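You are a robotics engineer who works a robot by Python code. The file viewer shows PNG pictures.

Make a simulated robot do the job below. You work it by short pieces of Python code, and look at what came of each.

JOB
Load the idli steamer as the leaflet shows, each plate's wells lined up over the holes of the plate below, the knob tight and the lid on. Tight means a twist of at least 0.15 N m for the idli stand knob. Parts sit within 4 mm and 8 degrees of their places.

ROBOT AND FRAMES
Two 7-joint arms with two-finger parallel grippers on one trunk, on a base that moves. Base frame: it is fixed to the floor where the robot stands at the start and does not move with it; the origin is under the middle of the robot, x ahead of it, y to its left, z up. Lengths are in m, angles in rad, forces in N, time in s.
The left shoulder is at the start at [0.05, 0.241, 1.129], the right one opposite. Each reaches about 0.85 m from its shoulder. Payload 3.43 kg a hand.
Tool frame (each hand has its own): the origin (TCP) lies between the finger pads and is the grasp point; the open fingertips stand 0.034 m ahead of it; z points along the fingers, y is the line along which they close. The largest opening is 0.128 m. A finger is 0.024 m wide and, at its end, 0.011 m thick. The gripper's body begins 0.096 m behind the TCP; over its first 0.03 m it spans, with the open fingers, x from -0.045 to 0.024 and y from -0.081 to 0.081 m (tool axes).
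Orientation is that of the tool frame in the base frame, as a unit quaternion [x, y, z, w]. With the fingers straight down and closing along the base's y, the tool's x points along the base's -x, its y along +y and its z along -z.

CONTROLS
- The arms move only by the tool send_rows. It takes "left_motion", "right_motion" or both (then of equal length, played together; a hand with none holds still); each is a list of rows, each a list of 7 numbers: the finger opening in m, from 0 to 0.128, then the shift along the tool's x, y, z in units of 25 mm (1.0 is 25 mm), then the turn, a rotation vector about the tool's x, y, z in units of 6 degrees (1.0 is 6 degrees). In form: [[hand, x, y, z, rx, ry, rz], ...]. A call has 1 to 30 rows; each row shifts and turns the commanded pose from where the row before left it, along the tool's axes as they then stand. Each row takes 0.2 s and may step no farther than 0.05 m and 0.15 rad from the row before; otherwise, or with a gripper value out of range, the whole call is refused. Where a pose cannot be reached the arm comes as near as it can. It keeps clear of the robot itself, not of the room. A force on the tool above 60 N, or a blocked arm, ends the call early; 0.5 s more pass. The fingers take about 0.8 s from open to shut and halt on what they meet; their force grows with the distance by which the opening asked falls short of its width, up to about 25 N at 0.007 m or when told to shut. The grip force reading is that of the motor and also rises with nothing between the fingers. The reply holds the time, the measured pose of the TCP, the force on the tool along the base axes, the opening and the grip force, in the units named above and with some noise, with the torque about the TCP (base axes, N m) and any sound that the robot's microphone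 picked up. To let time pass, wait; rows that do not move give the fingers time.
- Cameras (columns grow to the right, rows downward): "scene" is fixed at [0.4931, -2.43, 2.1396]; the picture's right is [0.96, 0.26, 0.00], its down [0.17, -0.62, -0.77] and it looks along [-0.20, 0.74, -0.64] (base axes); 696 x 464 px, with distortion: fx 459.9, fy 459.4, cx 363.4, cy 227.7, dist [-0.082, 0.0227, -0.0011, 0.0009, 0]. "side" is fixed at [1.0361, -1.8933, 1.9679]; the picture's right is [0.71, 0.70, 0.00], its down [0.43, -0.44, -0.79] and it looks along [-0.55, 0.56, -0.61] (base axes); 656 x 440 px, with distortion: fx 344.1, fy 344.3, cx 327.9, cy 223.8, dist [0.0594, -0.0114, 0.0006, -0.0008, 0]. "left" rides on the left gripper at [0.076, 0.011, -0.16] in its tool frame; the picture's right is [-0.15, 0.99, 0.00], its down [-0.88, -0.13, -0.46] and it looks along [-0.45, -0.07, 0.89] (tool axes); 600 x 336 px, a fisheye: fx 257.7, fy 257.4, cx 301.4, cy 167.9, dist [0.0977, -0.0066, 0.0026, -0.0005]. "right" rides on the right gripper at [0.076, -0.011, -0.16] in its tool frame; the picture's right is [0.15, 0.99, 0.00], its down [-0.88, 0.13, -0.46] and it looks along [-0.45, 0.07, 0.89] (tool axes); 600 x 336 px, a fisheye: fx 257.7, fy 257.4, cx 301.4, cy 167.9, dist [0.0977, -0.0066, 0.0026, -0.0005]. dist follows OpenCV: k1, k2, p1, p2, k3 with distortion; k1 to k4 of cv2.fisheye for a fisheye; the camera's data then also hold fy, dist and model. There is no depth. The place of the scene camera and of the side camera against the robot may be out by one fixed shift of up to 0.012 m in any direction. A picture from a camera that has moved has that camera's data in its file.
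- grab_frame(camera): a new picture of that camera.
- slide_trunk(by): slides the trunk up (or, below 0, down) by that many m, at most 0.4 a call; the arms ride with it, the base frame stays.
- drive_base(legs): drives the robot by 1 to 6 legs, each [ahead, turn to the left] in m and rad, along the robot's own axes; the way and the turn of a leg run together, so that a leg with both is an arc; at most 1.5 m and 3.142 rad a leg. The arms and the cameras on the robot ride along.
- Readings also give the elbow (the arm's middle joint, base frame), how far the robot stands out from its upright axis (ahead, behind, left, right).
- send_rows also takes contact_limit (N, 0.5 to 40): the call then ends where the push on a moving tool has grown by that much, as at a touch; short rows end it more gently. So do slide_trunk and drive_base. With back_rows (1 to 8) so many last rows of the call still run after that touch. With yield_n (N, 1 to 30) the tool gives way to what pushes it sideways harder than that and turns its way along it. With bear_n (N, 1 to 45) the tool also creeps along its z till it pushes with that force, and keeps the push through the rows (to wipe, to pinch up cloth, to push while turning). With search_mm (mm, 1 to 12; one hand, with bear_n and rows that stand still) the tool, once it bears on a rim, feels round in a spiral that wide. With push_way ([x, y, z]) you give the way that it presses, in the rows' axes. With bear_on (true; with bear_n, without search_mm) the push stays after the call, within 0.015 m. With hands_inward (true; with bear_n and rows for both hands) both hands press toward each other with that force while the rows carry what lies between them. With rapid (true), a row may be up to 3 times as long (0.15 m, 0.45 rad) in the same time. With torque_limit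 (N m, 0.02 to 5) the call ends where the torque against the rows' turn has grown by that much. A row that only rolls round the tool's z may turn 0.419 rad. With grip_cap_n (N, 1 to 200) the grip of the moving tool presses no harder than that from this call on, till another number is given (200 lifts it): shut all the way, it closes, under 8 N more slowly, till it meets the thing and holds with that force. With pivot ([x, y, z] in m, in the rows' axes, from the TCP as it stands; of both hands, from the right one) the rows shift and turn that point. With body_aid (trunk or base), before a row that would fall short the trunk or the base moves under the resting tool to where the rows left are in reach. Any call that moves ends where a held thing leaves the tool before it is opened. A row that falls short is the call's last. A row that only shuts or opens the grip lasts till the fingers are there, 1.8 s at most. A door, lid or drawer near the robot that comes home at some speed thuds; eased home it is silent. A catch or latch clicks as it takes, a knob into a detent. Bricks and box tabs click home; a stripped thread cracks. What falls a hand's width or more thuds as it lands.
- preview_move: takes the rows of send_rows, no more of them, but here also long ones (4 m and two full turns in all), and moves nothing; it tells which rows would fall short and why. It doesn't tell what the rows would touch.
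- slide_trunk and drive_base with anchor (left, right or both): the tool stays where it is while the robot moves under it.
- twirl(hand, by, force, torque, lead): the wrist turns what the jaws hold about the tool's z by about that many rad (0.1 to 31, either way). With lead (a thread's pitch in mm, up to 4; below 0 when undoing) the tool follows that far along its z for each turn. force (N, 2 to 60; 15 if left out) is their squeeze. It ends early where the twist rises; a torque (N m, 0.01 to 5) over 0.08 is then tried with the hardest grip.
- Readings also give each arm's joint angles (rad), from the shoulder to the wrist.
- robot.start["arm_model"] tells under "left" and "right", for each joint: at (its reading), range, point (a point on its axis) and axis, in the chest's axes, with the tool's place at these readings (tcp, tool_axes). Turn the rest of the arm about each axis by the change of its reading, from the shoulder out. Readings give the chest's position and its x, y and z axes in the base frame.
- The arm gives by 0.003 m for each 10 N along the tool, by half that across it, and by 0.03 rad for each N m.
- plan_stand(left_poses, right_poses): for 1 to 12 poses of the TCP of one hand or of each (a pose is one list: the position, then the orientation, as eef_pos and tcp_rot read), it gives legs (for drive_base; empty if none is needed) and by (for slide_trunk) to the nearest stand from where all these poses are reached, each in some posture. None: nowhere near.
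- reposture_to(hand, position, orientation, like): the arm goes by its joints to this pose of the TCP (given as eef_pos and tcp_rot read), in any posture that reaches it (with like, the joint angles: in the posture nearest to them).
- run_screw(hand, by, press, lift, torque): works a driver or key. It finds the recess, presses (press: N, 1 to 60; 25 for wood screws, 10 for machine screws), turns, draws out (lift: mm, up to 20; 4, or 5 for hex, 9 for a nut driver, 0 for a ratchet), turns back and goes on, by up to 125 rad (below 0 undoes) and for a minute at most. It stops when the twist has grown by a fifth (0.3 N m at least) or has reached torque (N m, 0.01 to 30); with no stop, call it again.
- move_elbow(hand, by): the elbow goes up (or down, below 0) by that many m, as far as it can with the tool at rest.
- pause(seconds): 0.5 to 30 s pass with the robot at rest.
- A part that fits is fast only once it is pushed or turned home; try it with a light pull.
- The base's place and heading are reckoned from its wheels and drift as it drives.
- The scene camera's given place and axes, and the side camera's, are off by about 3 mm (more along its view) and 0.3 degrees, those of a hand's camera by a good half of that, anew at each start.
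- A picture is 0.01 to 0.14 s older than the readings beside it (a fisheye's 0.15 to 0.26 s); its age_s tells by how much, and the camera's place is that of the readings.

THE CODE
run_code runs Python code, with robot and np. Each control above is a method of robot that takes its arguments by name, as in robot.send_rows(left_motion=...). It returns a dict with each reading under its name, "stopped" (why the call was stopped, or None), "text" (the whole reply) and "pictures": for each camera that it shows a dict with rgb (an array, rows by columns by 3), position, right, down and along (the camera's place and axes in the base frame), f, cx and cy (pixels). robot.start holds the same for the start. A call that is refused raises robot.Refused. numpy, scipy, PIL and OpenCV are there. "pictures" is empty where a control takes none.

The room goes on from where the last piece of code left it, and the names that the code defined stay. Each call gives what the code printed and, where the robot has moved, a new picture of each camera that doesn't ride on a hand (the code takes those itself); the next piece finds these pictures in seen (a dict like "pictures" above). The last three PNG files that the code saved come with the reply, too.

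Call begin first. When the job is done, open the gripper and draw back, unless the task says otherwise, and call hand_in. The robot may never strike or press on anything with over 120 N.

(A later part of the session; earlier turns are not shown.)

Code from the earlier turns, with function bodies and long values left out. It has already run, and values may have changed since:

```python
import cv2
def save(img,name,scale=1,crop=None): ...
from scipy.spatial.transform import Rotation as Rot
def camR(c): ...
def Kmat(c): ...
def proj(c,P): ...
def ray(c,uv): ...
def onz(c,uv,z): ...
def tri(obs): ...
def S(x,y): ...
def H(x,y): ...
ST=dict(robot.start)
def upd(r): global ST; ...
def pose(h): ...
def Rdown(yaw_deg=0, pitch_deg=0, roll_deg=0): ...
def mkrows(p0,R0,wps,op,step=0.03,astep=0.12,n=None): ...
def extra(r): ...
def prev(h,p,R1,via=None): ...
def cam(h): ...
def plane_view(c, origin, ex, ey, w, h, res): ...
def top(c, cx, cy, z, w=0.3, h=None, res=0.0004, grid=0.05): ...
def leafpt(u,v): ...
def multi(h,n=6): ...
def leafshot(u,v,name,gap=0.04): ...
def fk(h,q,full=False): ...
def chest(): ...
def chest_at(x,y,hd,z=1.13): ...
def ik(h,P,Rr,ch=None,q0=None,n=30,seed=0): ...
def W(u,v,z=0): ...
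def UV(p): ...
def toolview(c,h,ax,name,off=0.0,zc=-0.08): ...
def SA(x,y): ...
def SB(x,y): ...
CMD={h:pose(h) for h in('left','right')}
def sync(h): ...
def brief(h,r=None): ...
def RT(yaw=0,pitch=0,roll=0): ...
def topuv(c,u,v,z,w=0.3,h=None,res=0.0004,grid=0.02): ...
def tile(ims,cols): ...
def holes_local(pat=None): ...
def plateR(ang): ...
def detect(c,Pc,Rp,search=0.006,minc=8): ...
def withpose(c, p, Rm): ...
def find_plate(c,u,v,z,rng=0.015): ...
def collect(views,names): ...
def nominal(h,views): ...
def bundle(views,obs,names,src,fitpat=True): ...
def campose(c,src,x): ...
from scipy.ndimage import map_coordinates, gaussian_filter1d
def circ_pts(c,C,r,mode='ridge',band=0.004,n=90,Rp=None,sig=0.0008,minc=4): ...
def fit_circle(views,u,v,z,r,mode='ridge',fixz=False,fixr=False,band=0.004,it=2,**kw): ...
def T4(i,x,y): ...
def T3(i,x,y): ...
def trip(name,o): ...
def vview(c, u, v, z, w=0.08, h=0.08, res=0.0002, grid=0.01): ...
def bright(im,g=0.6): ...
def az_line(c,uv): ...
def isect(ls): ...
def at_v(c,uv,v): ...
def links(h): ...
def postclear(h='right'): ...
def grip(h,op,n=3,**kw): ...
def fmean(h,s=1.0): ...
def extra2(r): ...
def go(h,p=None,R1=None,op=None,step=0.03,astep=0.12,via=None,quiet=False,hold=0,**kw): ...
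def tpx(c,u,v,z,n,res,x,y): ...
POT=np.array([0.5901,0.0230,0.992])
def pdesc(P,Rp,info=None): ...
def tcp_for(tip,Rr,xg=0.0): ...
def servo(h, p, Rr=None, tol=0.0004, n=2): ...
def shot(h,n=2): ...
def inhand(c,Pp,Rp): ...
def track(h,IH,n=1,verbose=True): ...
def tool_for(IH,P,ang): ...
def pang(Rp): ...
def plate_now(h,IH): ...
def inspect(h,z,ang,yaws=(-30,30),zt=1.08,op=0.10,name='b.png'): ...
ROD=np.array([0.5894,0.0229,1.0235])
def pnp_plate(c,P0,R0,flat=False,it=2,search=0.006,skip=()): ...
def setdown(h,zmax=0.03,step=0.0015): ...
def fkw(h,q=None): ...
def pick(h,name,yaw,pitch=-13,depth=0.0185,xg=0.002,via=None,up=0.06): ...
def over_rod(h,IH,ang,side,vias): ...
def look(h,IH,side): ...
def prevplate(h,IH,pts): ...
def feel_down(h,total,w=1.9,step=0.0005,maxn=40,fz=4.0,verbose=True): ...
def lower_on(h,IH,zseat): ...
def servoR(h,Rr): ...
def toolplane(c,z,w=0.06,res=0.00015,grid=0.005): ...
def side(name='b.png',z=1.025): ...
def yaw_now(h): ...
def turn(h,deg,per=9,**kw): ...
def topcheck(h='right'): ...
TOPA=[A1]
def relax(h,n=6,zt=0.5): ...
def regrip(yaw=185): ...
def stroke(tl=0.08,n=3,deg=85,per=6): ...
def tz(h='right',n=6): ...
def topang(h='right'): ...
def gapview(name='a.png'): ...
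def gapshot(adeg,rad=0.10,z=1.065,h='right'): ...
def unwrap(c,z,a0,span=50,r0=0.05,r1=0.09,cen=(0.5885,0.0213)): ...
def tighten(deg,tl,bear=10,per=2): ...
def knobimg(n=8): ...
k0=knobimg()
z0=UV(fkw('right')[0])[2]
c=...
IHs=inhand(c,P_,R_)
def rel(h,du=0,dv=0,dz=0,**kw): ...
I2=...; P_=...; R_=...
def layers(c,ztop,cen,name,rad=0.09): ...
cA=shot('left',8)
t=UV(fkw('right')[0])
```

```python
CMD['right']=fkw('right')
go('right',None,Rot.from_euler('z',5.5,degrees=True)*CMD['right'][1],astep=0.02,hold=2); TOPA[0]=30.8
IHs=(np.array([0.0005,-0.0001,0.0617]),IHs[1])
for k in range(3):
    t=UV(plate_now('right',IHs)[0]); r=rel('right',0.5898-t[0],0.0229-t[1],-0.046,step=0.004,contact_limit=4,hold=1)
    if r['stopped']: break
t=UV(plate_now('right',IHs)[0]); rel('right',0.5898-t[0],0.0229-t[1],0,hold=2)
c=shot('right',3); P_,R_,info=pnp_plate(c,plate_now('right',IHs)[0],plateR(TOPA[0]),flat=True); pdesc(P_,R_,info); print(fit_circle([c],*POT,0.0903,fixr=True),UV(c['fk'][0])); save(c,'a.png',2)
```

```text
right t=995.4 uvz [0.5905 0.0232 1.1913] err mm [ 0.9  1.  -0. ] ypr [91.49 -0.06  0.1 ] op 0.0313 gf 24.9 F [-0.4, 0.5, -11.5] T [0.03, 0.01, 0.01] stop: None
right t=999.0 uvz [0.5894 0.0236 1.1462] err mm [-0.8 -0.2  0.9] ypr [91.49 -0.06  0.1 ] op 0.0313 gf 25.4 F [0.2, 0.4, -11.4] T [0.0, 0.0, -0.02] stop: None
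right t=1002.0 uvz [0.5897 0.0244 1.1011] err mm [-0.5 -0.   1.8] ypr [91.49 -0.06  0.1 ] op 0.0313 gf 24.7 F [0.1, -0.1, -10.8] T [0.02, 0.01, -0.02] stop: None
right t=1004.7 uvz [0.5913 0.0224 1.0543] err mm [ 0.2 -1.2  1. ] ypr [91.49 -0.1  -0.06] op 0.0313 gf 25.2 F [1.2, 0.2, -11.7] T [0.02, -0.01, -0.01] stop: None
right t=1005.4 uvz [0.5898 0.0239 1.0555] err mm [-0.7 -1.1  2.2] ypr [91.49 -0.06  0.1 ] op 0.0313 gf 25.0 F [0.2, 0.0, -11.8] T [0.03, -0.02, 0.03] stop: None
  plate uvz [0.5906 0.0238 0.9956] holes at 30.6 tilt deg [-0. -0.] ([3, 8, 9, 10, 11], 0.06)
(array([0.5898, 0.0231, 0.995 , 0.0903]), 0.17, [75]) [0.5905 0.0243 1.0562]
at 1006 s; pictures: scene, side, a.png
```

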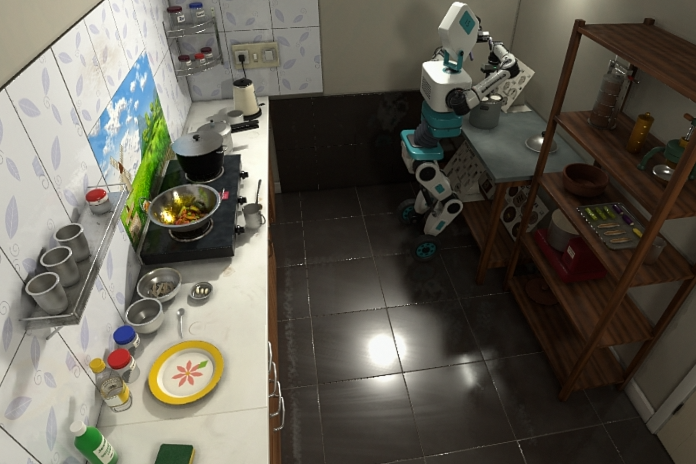

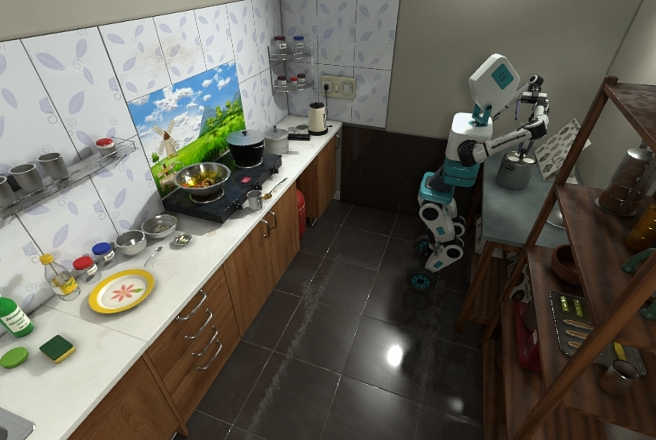

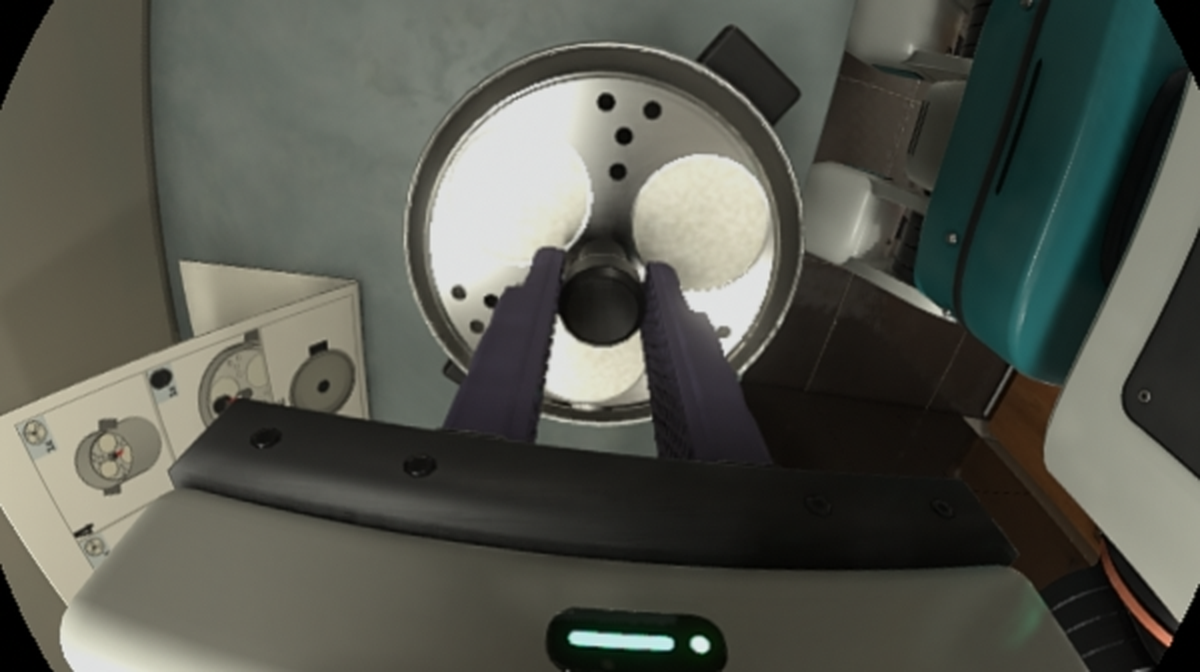

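```python
def set_stack():
    r=rel('right',0,0,-0.02,step=0.001,contact_limit=5)
    for i in range(14):
        F,T=fmean('right',0.6); print('   ',F,T,UV(fkw('right')[0]))
        if F[2]>-1.5: break
        rel('right',*np.clip(F[:2]*0.0001,-0.0003,0.0003),-0.0005,quiet=True,hold=2)
    grip('right',0.046,4); rel('right',0,0,0.04,step=0.008); CMD['right']=fkw('right')
rel('right',-0.0006,-0.0005,0,quiet=True,hold=1)
set_stack()
vs,out=inspect('right',0.9815,TOPA[0],yaws=(90,30,-30),zt=1.09)
```

```text
> stopped in row 17 (right hand): the force on the tool changed by as much as was asked; the commanded pose now lies on the row's line, as far along as the tool got
right t=1010.2 uvz [0.59   0.0241 1.0423] err mm [ 0.1 -0.4 -0.4] ypr [91.49 -0.1  -0.06] op 0.0313 gf 25.4 F [-0.5, -0.5, -11.0] T [0.03, 0.02, 0.02] stop: stopped in row 17 (right hand): the force on the tool changed by as much as was asked; the commanded pose now lies on the row's line, as far along as the tool got
    [ -0.18   0.14 -11.47] [ 0.036  0.006 -0.01 ] [0.5898 0.024  1.0434]
    [ 0.09 -0.65 -9.27] [ 0.001 -0.022  0.02 ] [0.59   0.0233 1.0433]
    [-0.31 -0.68 -8.95] [ 0.01  -0.027  0.02 ] [0.59   0.0233 1.0433]
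    [-0.77 -0.35 -6.17] [ 0.014 -0.017  0.   ] [0.5892 0.0238 1.0423]
    [ 1.19  1.37 -3.57] [ 0.061 -0.083  0.02 ] [0.5893 0.023  1.0427]
    [ 1.58  1.29 -3.15] [ 0.061 -0.083 -0.01 ] [0.5893 0.023  1.0427]
    [ 2.95 -0.72  0.12] [ 0.003 -0.089  0.03 ] [0.5885 0.0234 1.0426]
right t=1020.4 uvz [0.5899 0.0235 1.0416] err mm [-0.1 -1.1  1.9] ypr [91.64 -0.22  0.13] op 0.0463 gf 0.0 F [-0.5, 0.0, 0.3] T [0.0, 0.0, 0.03] stop: None
right t=1021.9 uvz [0.5897 0.0225 1.0793] err mm [-0.3 -2.1 -0.4] ypr [91.64 -0.22  0.13] op 0.0463 gf 0.0 F [0.4, -0.1, 0.2] T [-0.03, 0.0, -0.03] stop: None
  plate uvz [0.5896 0.0226 0.9816] holes at 30.5 tilt deg [-0.15 -0.12] ([0, 1, 2, 4, 5, 6, 7, 8, 9, 10, 11], 0.06)
   pot (array([0.5904, 0.0229, 0.9943, 0.0903]), 0.17, [78])
  plate uvz [0.5888 0.0224 0.9816] holes at 30.7 tilt deg [ 0.01 -0.69] ([1, 2, 3, 4, 5, 6, 7, 8, 9, 11], 0.08)
   pot (array([0.5896, 0.0227, 0.9943, 0.0903]), 0.17, [78])
  plate uvz [0.589  0.0224 0.9816] holes at 30.5 tilt deg [0.4  0.17] ([0, 1, 2, 3, 4, 5, 6, 7, 8, 9, 10], 0.12)
   pot (array([0.5898, 0.0228, 0.9939, 0.0903]), 0.1, [80])
at 1029 s; pictures: scene, side, b.png
```

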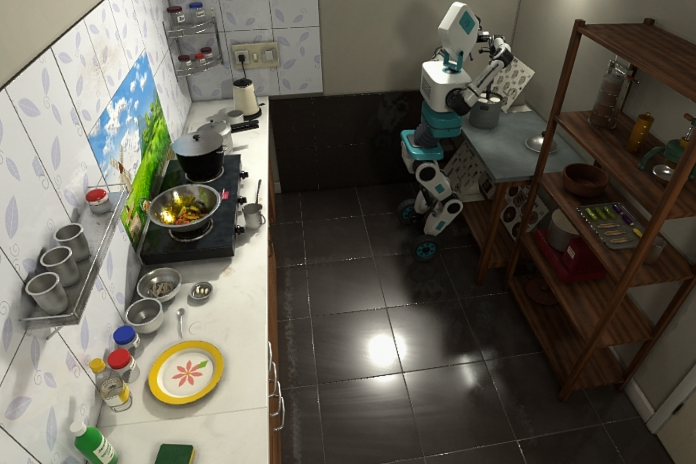

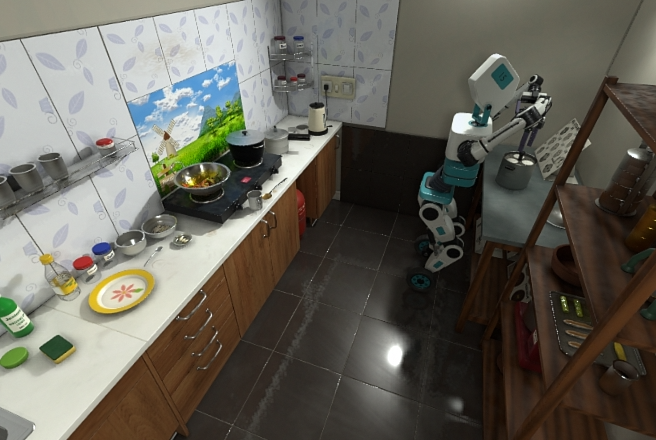

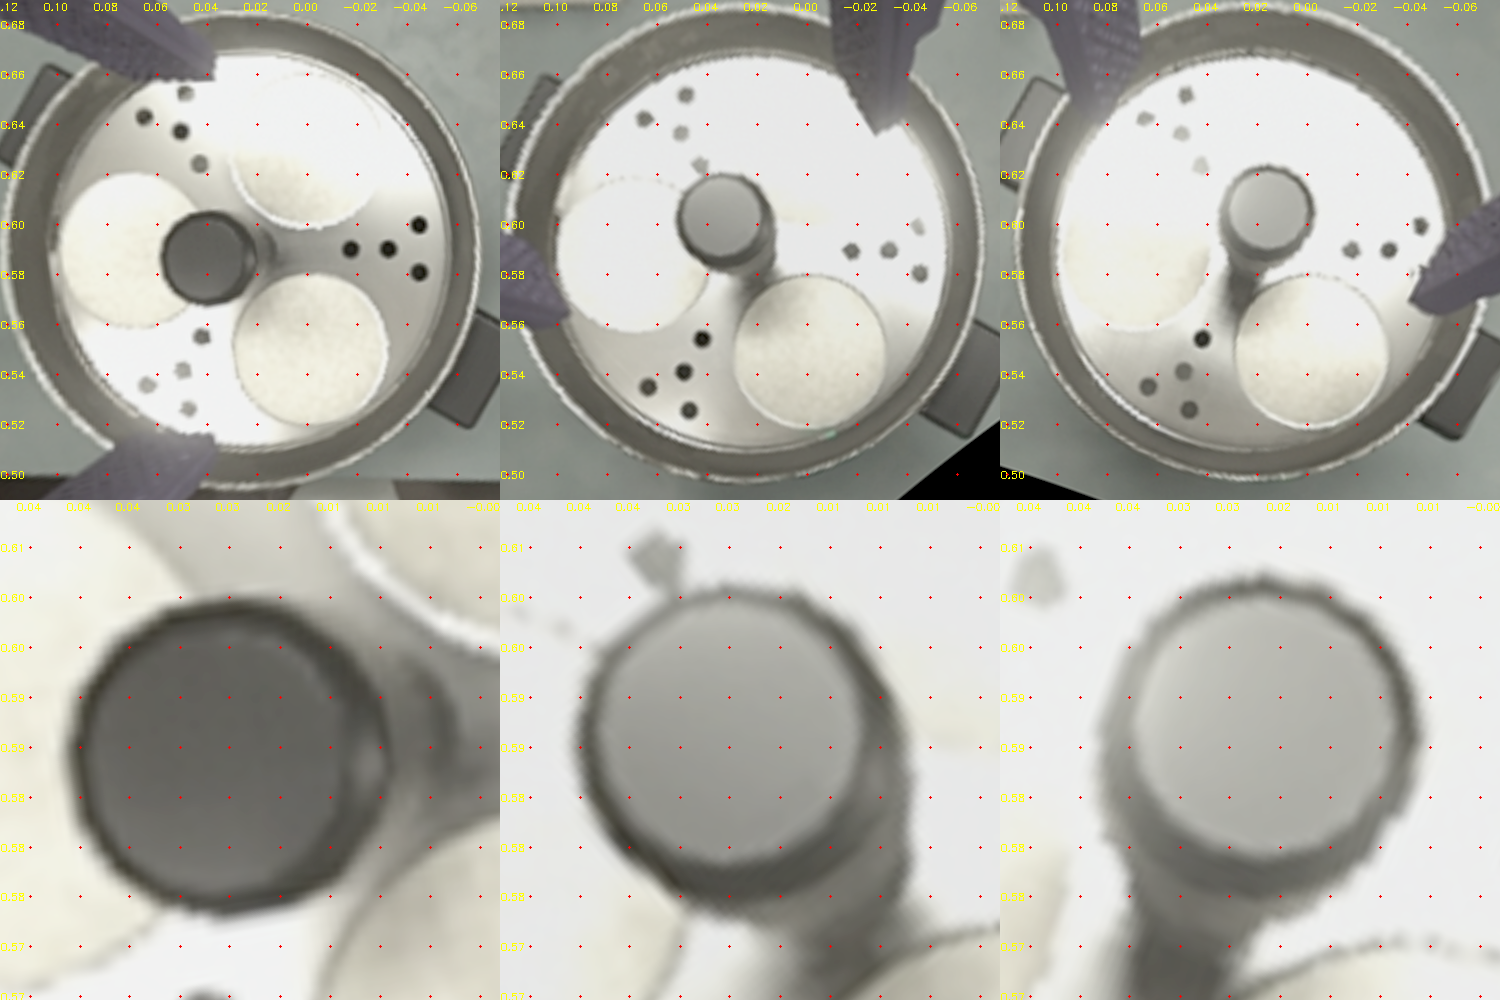

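```python
ROD[:2]=[0.5891,0.0225]; KP=np.array([0.5891,0.0225,1.0435])
go('right',W(KP[0],KP[1],1.085),RT(103),op=0.044,hold=2); servoR('right',RT(103)); servo('right',W(KP[0],KP[1],1.085),n=1)
rel('right',0,0,-0.041,step=0.005,contact_limit=3,hold=2); servo('right',W(*KP))
grip('right',0.0,5); relax('right',4)
def knobphase(n=8):
    c=shot('right',n); p,Rr=c['fk']; M=Rr.as_matrix(); C=p+M[:,2]*0.0125; g=c['rgb'].astype(float).mean(2)
    A=np.radians(np.arange(120,241,1.5)); rs=np.arange(0.011,0.020,0.00005); R_=[]
    for a in A:
        uv=proj(c,C+rs[:,None]*(M[:,0]*np.cos(a)+M[:,1]*np.sin(a))); pr=map_coordinates(g,[uv[:,1],uv[:,0]],order=1)
        lo=pr.min(); k0=pr.argmin(); th=(lo+pr[-20:].mean())/2; k=k0+np.argmax(pr[k0:]>th); R_.append(rs[k-1]+0.00005*(th-pr[k-1])/(pr[k]-pr[k-1]+1e-9))
    R_=np.array(R_); out=[]
    for m in(12,16,20):
        X=np.c_[np.ones_like(A),np.cos(A),np.sin(A),np.cos(2*A),np.sin(2*A),np.cos(m*A),np.sin(m*A)]; b=np.linalg.lstsq(X,R_,rcond=None)[0]
        out.append((m,round(float(np.hypot(b[5],b[6])*1000),3),round(float(np.degrees(np.arctan2(b[6],b[5]))/m),1)))
    return out
print(knobphase(),topang(),tz(n=4))
r=upd(robot.send_rows(right_motion=[[0,0,0,0,0,0,0]]*8,bear_n=12)); print(tz(n=2),knobphase())
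r=tighten(6,0.18,bear=12,per=0.75); print(knobphase())
```

```text
right t=1033.8 uvz [0.591  0.0243 1.0826] err mm [ 1.9  1.8 -2.4] ypr [103.35   0.15  -0.05] op 0.0441 gf 0.1 F [-0.7, -0.4, -0.6] T [0.0, 0.02, 0.01] stop: None
  rot err deg [-0.15 -0.1   0.31]
  fk err mm [-0.18  0.02  0.13]
right t=1037.5 uvz [0.5903 0.0238 1.0425] err mm [ 3.7  2.1 -0.7] ypr [102.68   0.15  -0.05] op 0.0441 gf 0.0 F [-0.1, -0.9, 0.1] T [-0.02, 0.02, -0.01] stop: None
  fk err mm [ 0.42 -0.44  0.54]
right t=1040.5 uvz [0.5887 0.0221 1.0428] err mm [ 2.   1.1 -0.4] ypr [102.68  -0.     0.  ] op 0.0303 gf 25.2 F [-0.6, -1.4, 0.0] T [0.01, -0.01, 0.02] stop: None
    [-0.24 -0.63  0.04] [-0.012 -0.027  0.01 ] [0.5892 0.0218 1.0432]
    [ 0.01 -0.47  0.43] [-0.019  0.031 -0.01 ] [0.5892 0.0218 1.0432]
[(12, 0.053, 12.5), (16, 0.012, 8.8), (20, 0.048, -7.3)] (array([0.5892, 0.0225, 0.9823]), np.float64(30.45)) (array([ 0.001, -0.009,  0.008]), array([-0.18, -0.48, -0.04]))
(array([-0.025,  0.066,  0.04 ]), array([ 0.25, -0.85, 12.62])) [(12, 0.086, 11.7), (16, 0.029, -1.4), (20, 0.044, 8.7)]
   > stopped in row 3 (right hand): the torque grew by the amount asked; the commanded pose is now the measured one
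turned 0.6 plate -0.04 (now 30.4) Tz -0.09 [-0.04, -0.03, -0.04] F [0.5, 0.5, 0.2] [0.5884 0.0225 0.9819] op 0.0303
[(12, 0.054, 12.6), (16, 0.018, 2.6), (20, 0.034, -6.3)]
at 1052 s; pictures: scene, side
```

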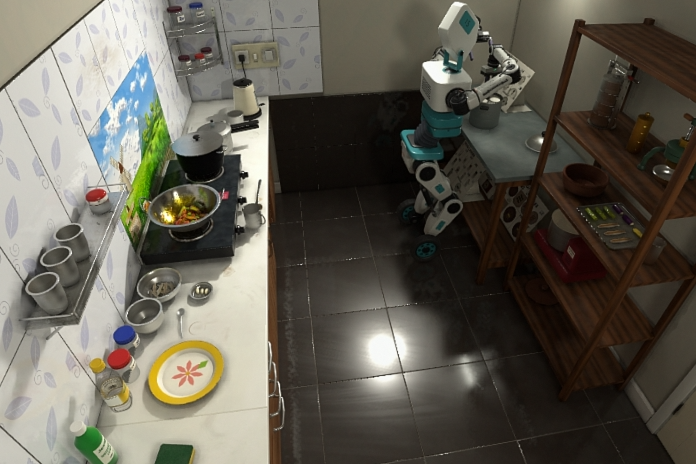

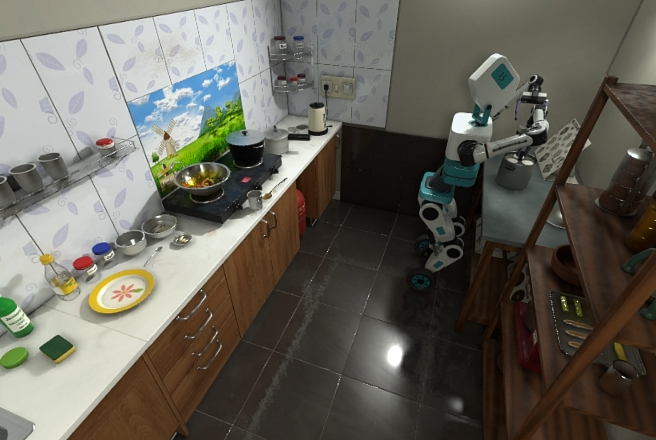

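```python
r=upd(robot.send_rows(right_motion=[[0,0,0,0,0,0,0]]*8,bear_n=15)); print(tz(n=2))
r=tighten(30,0.30,bear=15,per=4); print(knobphase())
```

```text
(array([0.039, 0.037, 0.04 ]), array([ 0.57, -1.1 , 14.44]))
turned 30.0 plate -2.18 (now 28.2) Tz 0.31 [0.15, 0.1, 0.08] F [-1.3, -1.7, 14.3] [0.5898 0.0234 0.9813] op 0.0305
[(12, 0.075, 11.1), (16, 0.029, -2.0), (20, 0.042, 5.6)]
at 1060 s; pictures: scene, side
```

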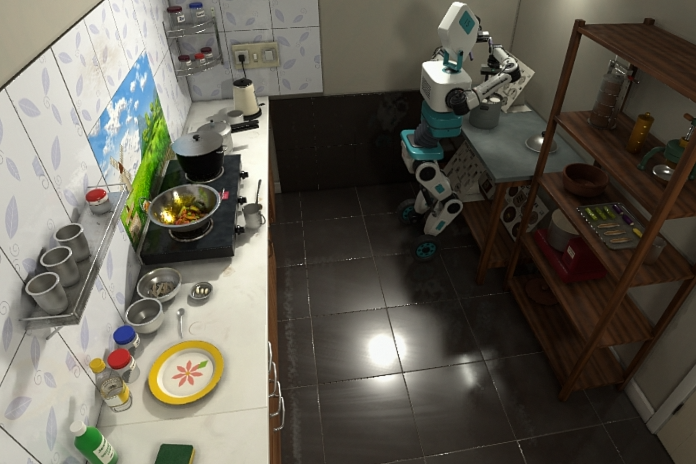

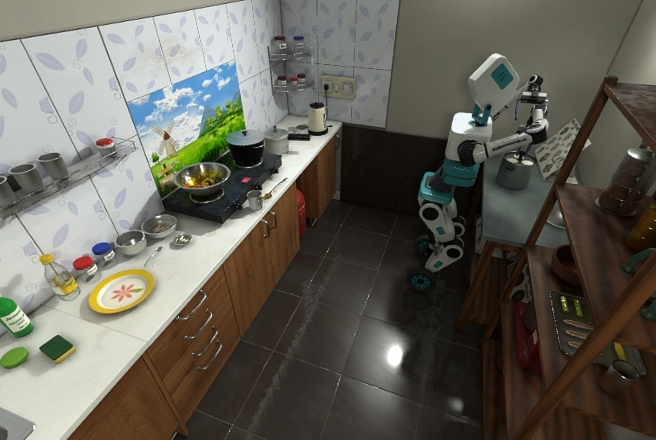

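```python
for i in range(6):
    F,T=fmean('right',0.5); print(F,T)
    if F[2]<3: break
    rel('right',*np.clip(F[:2]*0.0001,-0.0003,0.0003),min(0.0012,F[2]*0.00015),quiet=True,hold=2)
grip('right',0.046,4); rel('right',0,0,0.04,step=0.008); CMD['right']=fkw('right')
vs,out=inspect('right',0.9815,TOPA[0],yaws=(90,30,-30),zt=1.09)
go('left',W(0.59,0.25,1.10),RT(-90,75)); side('c.png',1.01)
go('right',W(0.72,-0.27,1.06),RT(0,5)); LV=[shot('right',3)]
go('right',W(0.81,-0.30,0.99),RT(0,0)); LV.append(shot('right',3))
go('right',W(0.81,-0.30,0.99),RT(70,0)); LV.append(shot('right',3)); print(ST['right_joint angles'])
save(bright(tile([topuv(c,0.8206,-0.3014,z,0.24,0.24,0.0005) for z in(0.822,0.902) for c in LV],3)),'a.png')
```

```text
[-1.98 -0.58 13.84] [0.075 0.043 0.06 ]
[-1.83 -0.48 12.1 ] [-0.078  0.069  0.04 ]
[-0.66 -0.27  9.8 ] [-0.019  0.031  0.03 ]
[0.16 0.03 8.23] [-0.008 -0.018  0.07 ]
[-0.17 -0.15  3.62] [0.012 0.027 0.06 ]
[ 0.16 -0.34  4.24] [0.056 0.051 0.02 ]
right t=1068.8 uvz [0.588  0.0227 1.0405] err mm [-0.7  0.1 -6.6] ypr [72.37  0.31 -0.18] op 0.0461 gf 0.0 F [0.1, -0.7, -0.3] T [-0.02, 0.02, 0.01] stop: None
right t=1070.1 uvz [0.589  0.0218 1.0805] err mm [ 1.3 -0.6  0.1] ypr [72.37  0.48 -0.19] op 0.0461 gf 0.2 F [0.1, -0.5, 0.1] T [0.01, 0.02, 0.0] stop: None
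  plate uvz [0.589  0.0228 0.9813] holes at 28.1 tilt deg [ 0.03 -0.26] ([0, 1, 2, 4, 5, 6, 7, 8, 9, 10, 11], 0.08)
   pot (array([0.5897, 0.0229, 0.9941, 0.0903]), 0.02, [79])
  plate uvz [0.5885 0.0233 0.9815] holes at 28.1 tilt deg [-0.19  0.14] ([1, 2, 3, 4, 5, 6, 7, 8, 9, 11], 0.07)
   pot (array([0.5892, 0.0235, 0.9943, 0.0903]), 0.03, [78])
  plate uvz [0.5888 0.0229 0.9822] holes at 28.2 tilt deg [ 1.02 -0.9 ] ([0, 1, 2, 3, 4, 5, 6, 7, 8, 9], 0.08)
   pot (array([0.5894, 0.0233, 0.9943, 0.0903]), 0.16, [80])
left t=1078.9 uvz [0.5893 0.2544 1.0986] err mm [-0.7  4.4 -1.4] ypr [-89.68  75.42   0.35] op 0.1279 gf 0.0 F [0.0, 0.1, 0.1] T [-0.02, 0.0, -0.01] stop: None
right t=1082.0 uvz [ 0.7184 -0.2708  1.0607] err mm [-1.6 -0.8  0.7] ypr [-0.21  4.71 -0.43] op 0.0995 gf 0.1 F [-0.5, -0.7, -1.2] T [-0.01, -0.02, 0.01] stop: None
right t=1083.7 uvz [ 0.8088 -0.301   0.9917] err mm [-1.2 -1.   1.7] ypr [-0.23 -0.34  0.07] op 0.0995 gf 0.1 F [-0.7, 0.3, 0.0] T [0.02, -0.01, 0.0] stop: None
right t=1086.8 uvz [ 0.8096 -0.2994  0.9896] err mm [-0.4  0.6 -0.4] ypr [70.02 -0.47  0.34] op 0.0995 gf 0.0 F [-0.1, 0.0, 1.2] T [0.01, 0.03, -0.04] stop: None
[1.883, 0.463, -1.824, 1.098, 1.868, -1.613, -0.618]
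at 1087 s; pictures: scene, side, b.png, c.png, a.png
```

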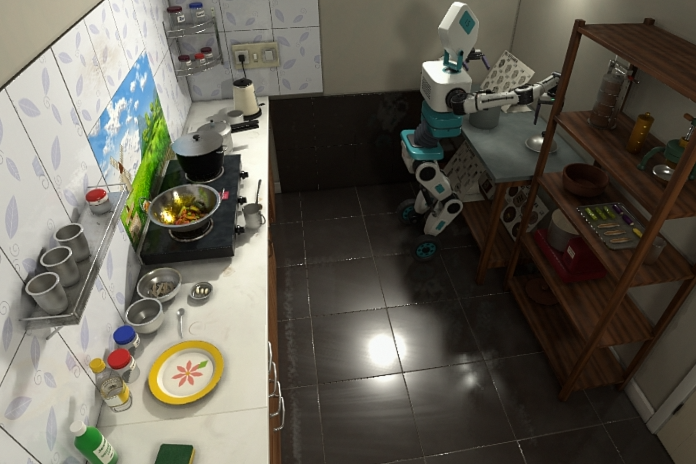

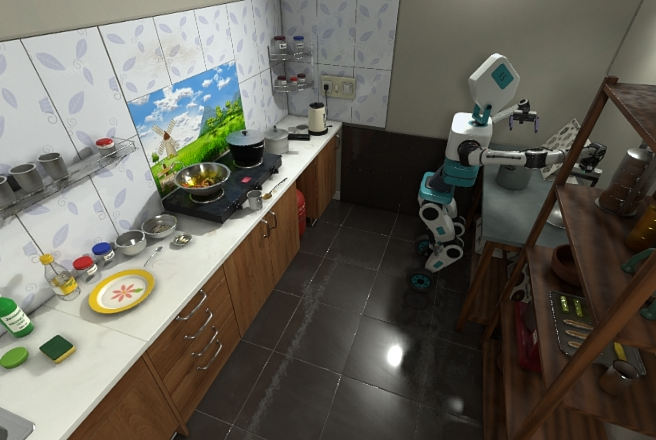

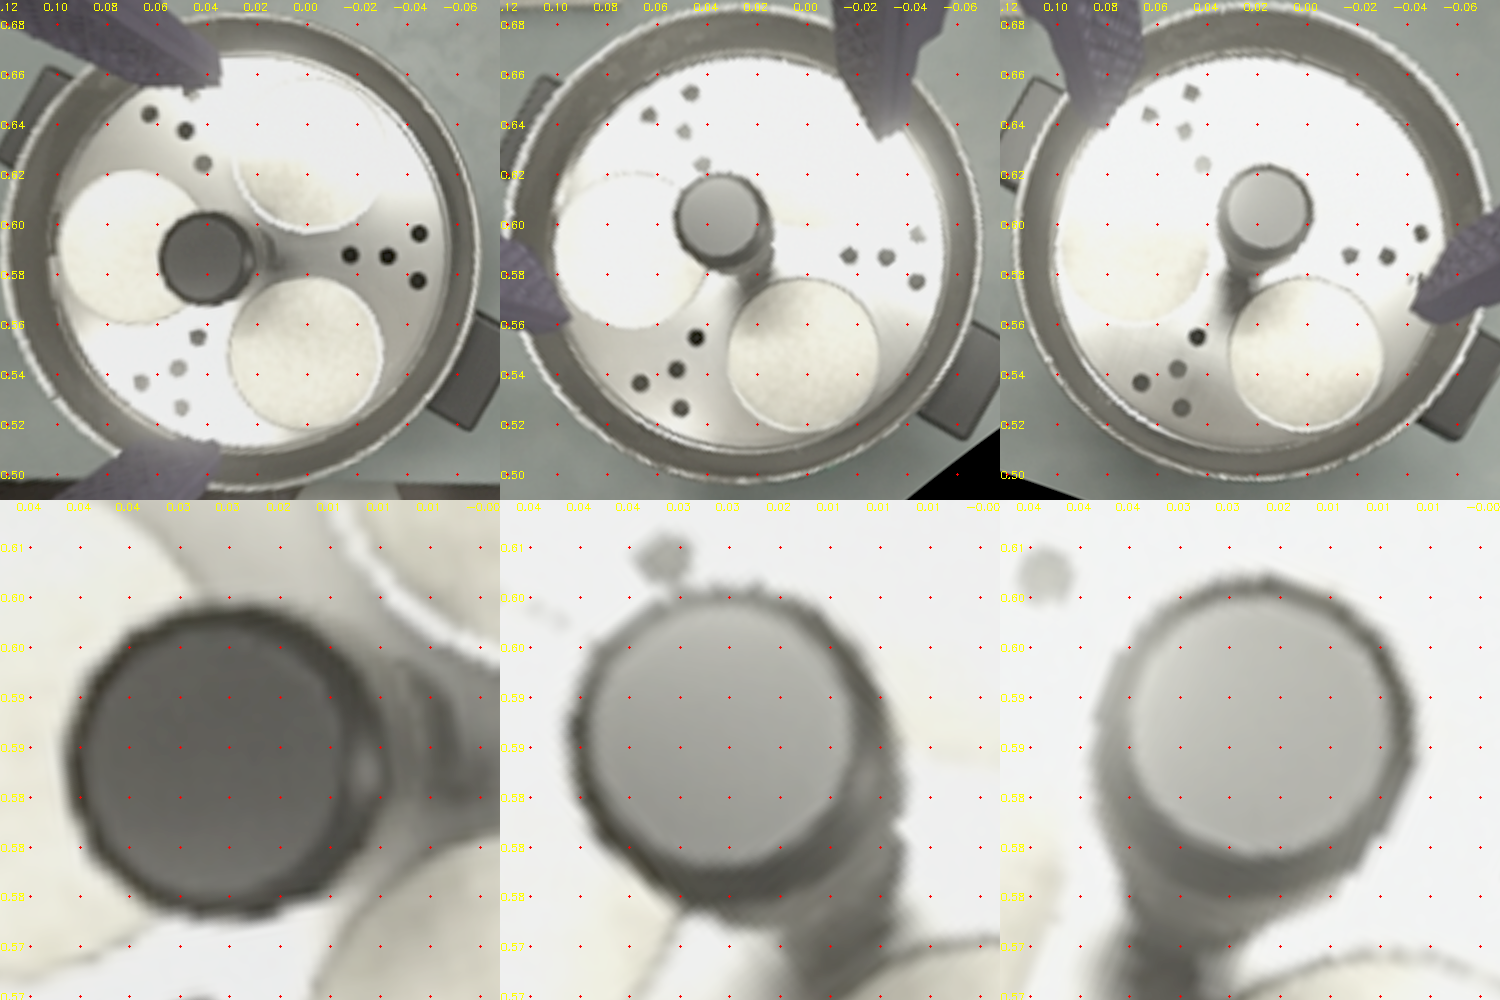

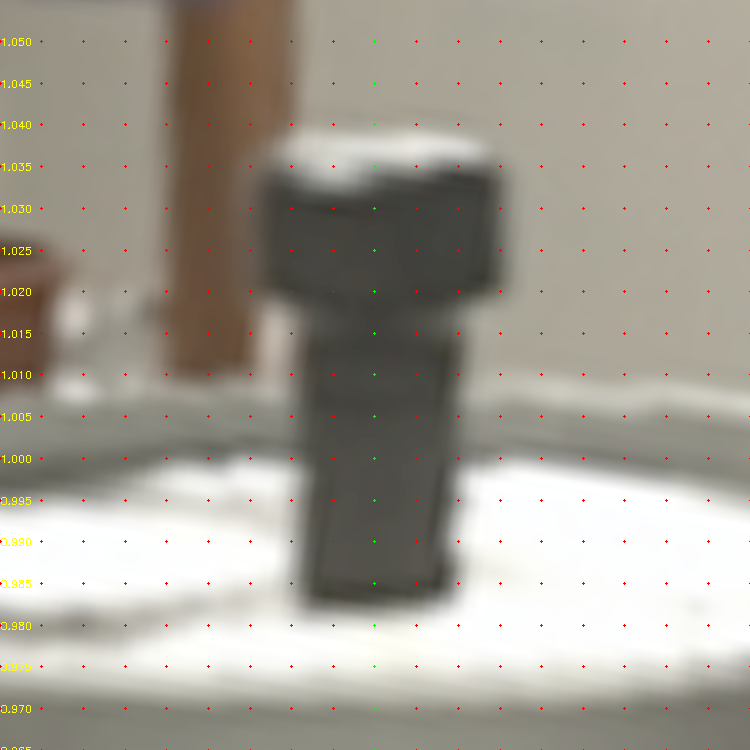

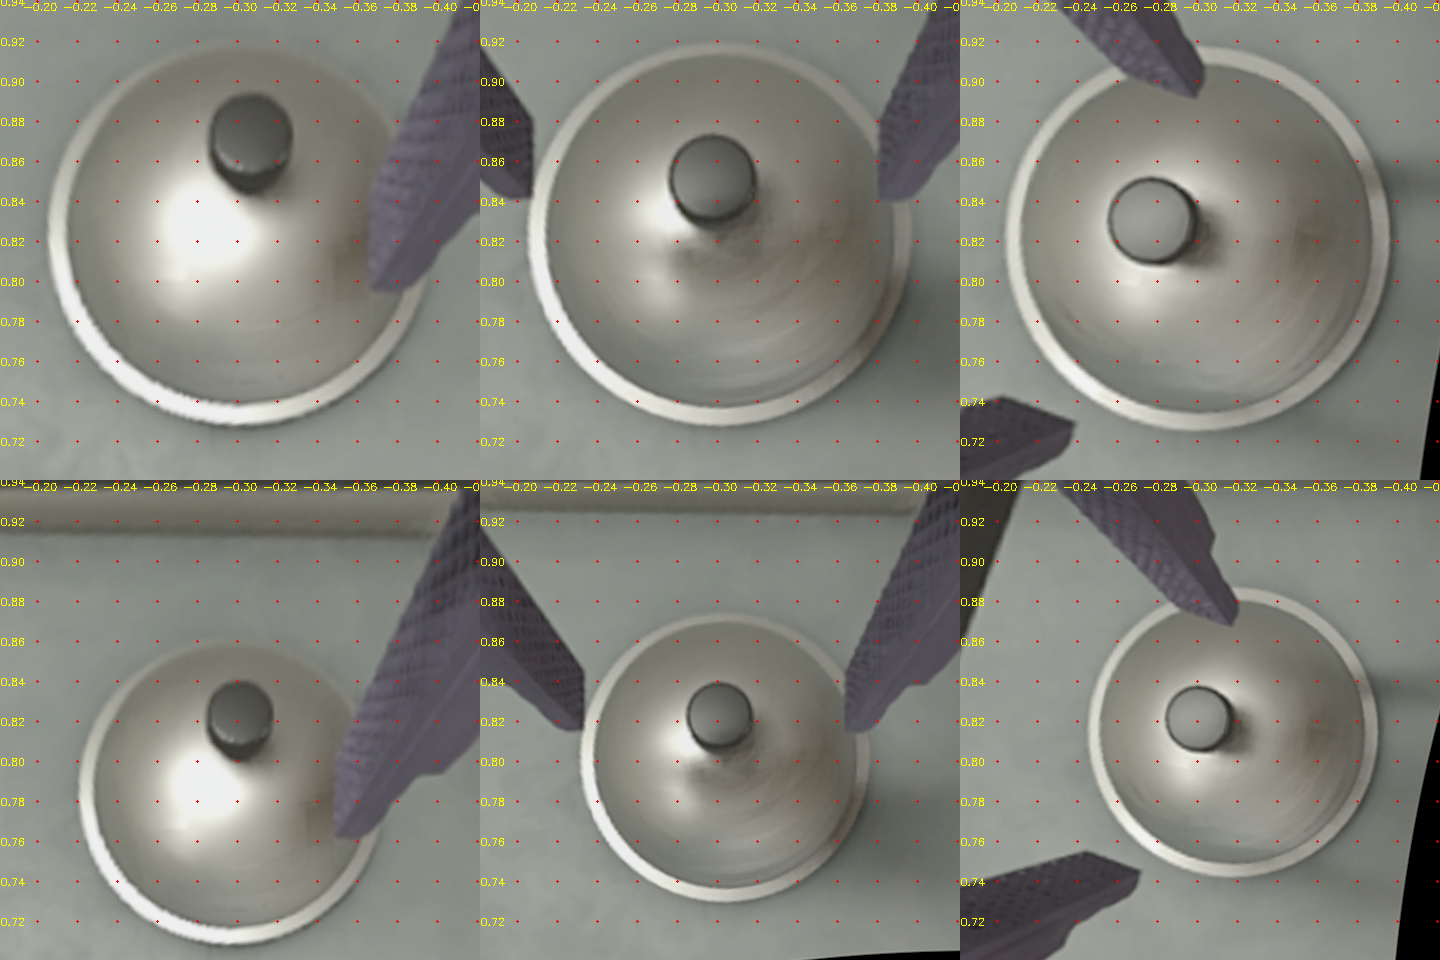

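```python
lr=fit_circle(LV,0.8215,-0.301,0.826,0.0945,'down',band=0.003); print('flange',lr)
print('knob',fit_circle(LV,0.8215,-0.301,0.903,0.0155,'ridge' if False else 'down',band=0.0015,n=48,sig=0.0005))
LID=lr[0]
PLd=W(LID[0],LID[1],0.9165)
go('right',PLd+W(0,0,0.045),RT(10),op=0.05,hold=2); servoR('right',RT(10)); servo('right',PLd+W(0,0,0.045),n=1)
r=rel('right',0,0,-0.045,step=0.004,contact_limit=2.5,hold=2)
if not r['stopped']: servo('right',PLd)
c=shot('right',3); save(bright(toolplane(c,0.013),0.6),'b.png')
grip('right',0.0,5); print(fmean('right')); GL=fkw('right'); l0c=shot('right',3); print(fit_circle([l0c],*LID,'down',fixr=True))
rel('right',0,0,0.006,step=0.001); print(fmean('right')); rel('right',0,0,0.012,step=0.004); c=shot('right',3); dz=c['fk'][0][2]-GL[0][2]
print(dz,fit_circle([c],LID[0],LID[1],LID[2]+dz,LID[3],'down',fixr=True),UV(c['fk'][0])); save(c,'a.png',2)
```

```text
flange (array([ 0.8212, -0.3014,  0.8284,  0.0939]), 0.41, [59, 84, 86])
knob (array([ 0.821 , -0.3014,  0.9053,  0.0143]), 0.22, [18, 34, 41])
right t=1089.6 uvz [ 0.8188 -0.3023  0.9635] err mm [-2.4 -0.8  2. ] ypr [ 9.73 -0.51 -0.08] op 0.0504 gf 0.0 F [-0.5, 0.6, 0.0] T [0.0, 0.01, -0.02] stop: None
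  rot err deg [0.14 0.05 0.25]
  fk err mm [-0.22  1.01  1.87]
   > stopped in row 13 (right hand): the force on the tool changed by as much as was asked; the commanded pose now lies on the row's line, as far along as the tool got
right t=1094.2 uvz [ 0.8222 -0.3028  0.9161] err mm [-1.4 -1.4 -0.1] ypr [ 9.73  0.11 -0.03] op 0.0504 gf 0.1 F [-0.5, 0.1, 1.6] T [-0.01, 0.01, 0.01] stop: stopped in row 13 (right hand): the force on the tool changed by as much as was asked; the commanded pose now lies on the row's line, as far along as the tool got
right t=1096.3 uvz [ 0.8222 -0.3026  0.916 ] err mm [-1.4 -1.2 -0.2] ypr [ 9.73  0.11 -0.03] op 0.033 gf 24.5 F [-0.2, -0.4, 0.1] T [0.07, 0.01, -0.04] stop: None
(array([0.13, 0.18, 0.05]), array([ 0.068, -0.02 , -0.01 ]))
(array([ 0.8219, -0.3027,  0.828 ,  0.0939]), 0.05, [75])
right t=1099.2 uvz [ 0.822  -0.3029  0.9197] err mm [-1.5 -1.5 -2.5] ypr [ 9.73  0.08 -0.14] op 0.033 gf 24.8 F [0.6, -0.3, -1.9] T [0.02, 0.0, 0.04] stop: None
(array([-0.21, -0.3 , -1.74]), array([ 0.023, -0.022, -0.03 ]))
right t=1101.1 uvz [ 0.8224 -0.3014  0.9344] err mm [-1.2  0.   0.2] ypr [ 9.73  0.08 -0.14] op 0.033 gf 24.7 F [-0.9, -0.8, -1.6] T [-0.03, 0.02, 0.0] stop: None
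0.018010953401038643 (array([ 0.8218, -0.3028,  0.8461,  0.0939]), 0.02, [73]) [ 0.8222 -0.3025  0.9341]
at 1102 s; pictures: scene, side, b.png, a.png
```

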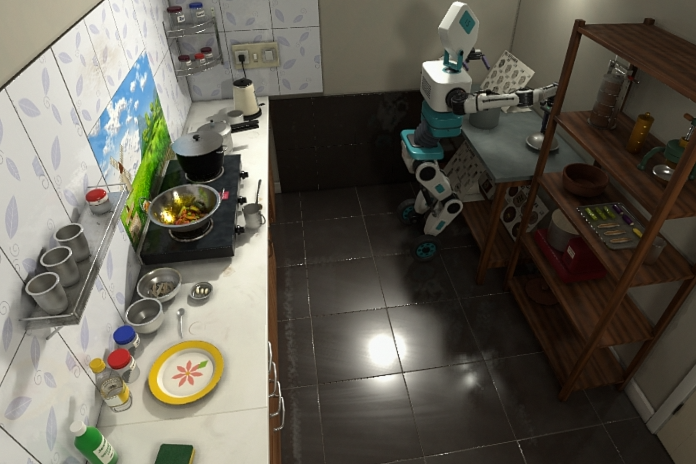

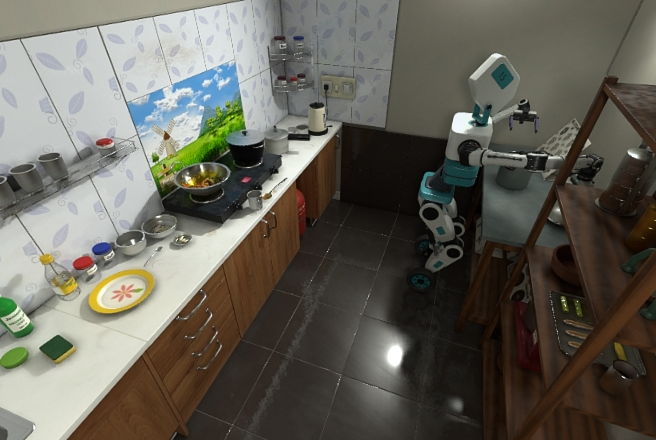

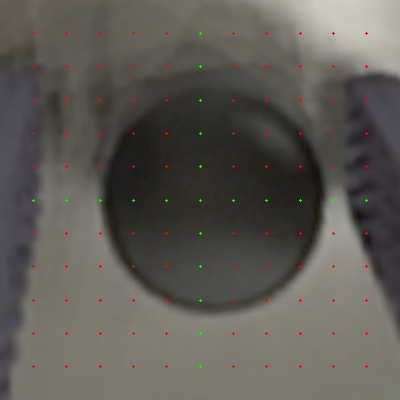

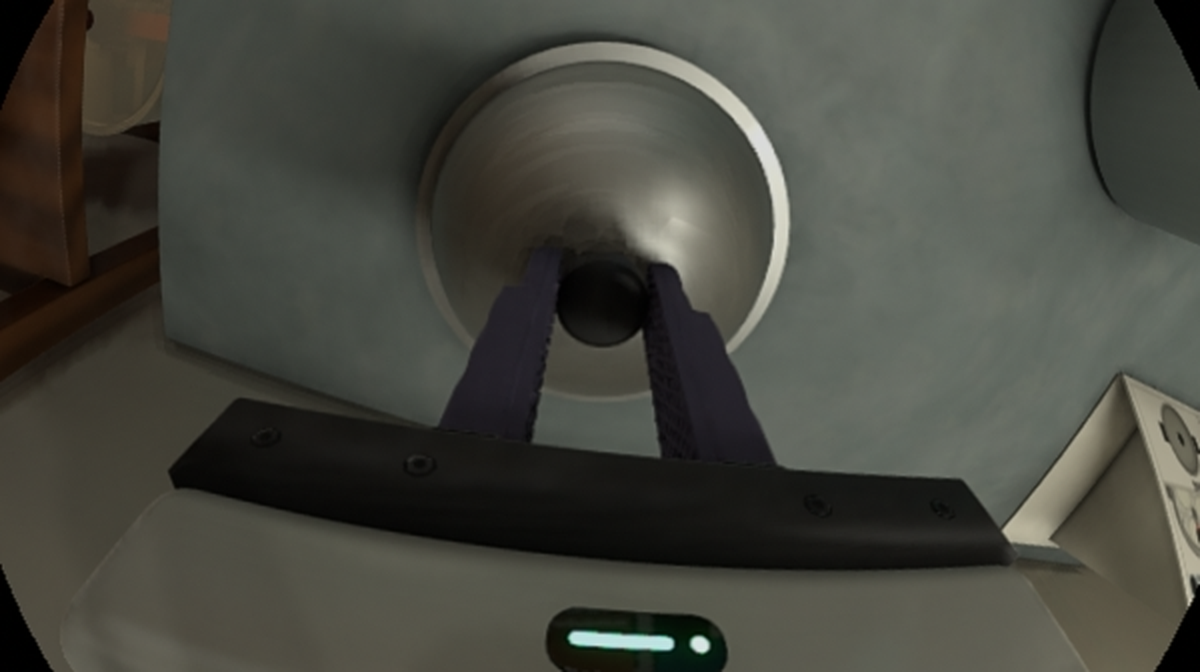

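```python
CMD['right']=fkw('right'); POT[:2]=[0.5897,0.0230]
tgt=W(POT[0]+0.0004,POT[1]+0.0003,1.155)
prev('right',tgt,RT(10),via=[(W(0.74,-0.27,1.04),None),(W(0.64,-0.21,1.155),None)])
go('right',W(0.64,-0.21,1.155),RT(10),via=[(W(0.74,-0.27,1.04),None)],step=0.014)
go('right',tgt,RT(10),step=0.014,hold=2); servoR('right',RT(10)); servo('right',tgt,n=1)
r=rel('right',0,0,-0.05,step=0.004,contact_limit=2.5,hold=2); servo('right',W(POT[0]+0.0004,POT[1]+0.0003,1.105))
go('left',W(0.59,0.235,1.065),RT(-90,82))
c=shot('right',3); t=UV(c['fk'][0]); print(t,fit_circle([c],t[0],t[1],t[2]-0.088,LID[3],'down',fixr=True)); save(c,'a.png',2)
def sidew(name='b.png'): save(bright(vview(shot('left',4),POT[0],POT[1],1.02,0.24,0.16,0.0002)),name)
sidew()
```

```text
every row is in reach
right t=1106.4 uvz [ 0.64   -0.2087  1.1547] err mm [ 0.   1.3 -0.3] ypr [ 9.73  0.08 -0.14] op 0.033 gf 25.7 F [0.8, -1.2, -1.0] T [-0.01, 0.01, 0.02] stop: None
right t=1110.6 uvz [0.5893 0.0219 1.1548] err mm [-0.8 -1.4 -0.2] ypr [ 9.73  0.08 -0.14] op 0.033 gf 24.9 F [0.5, -0.3, -1.4] T [0.01, 0.02, 0.0] stop: None
  rot err deg [ 0.11 -0.03 -0.35]
  fk err mm [ 0.74 -0.18 -0.3 ]
right t=1115.5 uvz [0.5907 0.0245 1.1067] err mm [0.7 0.1 0.8] ypr [10.31  0.1   0.33] op 0.033 gf 24.9 F [-0.6, -0.4, -2.6] T [0.03, -0.02, -0.03] stop: None
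  fk err mm [ 1.16 -0.13  0.09]
left t=1117.7 uvz [0.5911 0.2369 1.0635] err mm [ 1.1  1.9 -1.5] ypr [-88.29  82.5   -1.12] op 0.1279 gf 0.1 F [0.9, -0.7, 0.0] T [-0.01, -0.02, 0.01] stop: None
[0.5894 0.0236 1.1053] (array([0.5892, 0.0242, 1.0175, 0.0939]), 0.03, [77])
at 1119 s; pictures: scene, side, a.png, b.png
```

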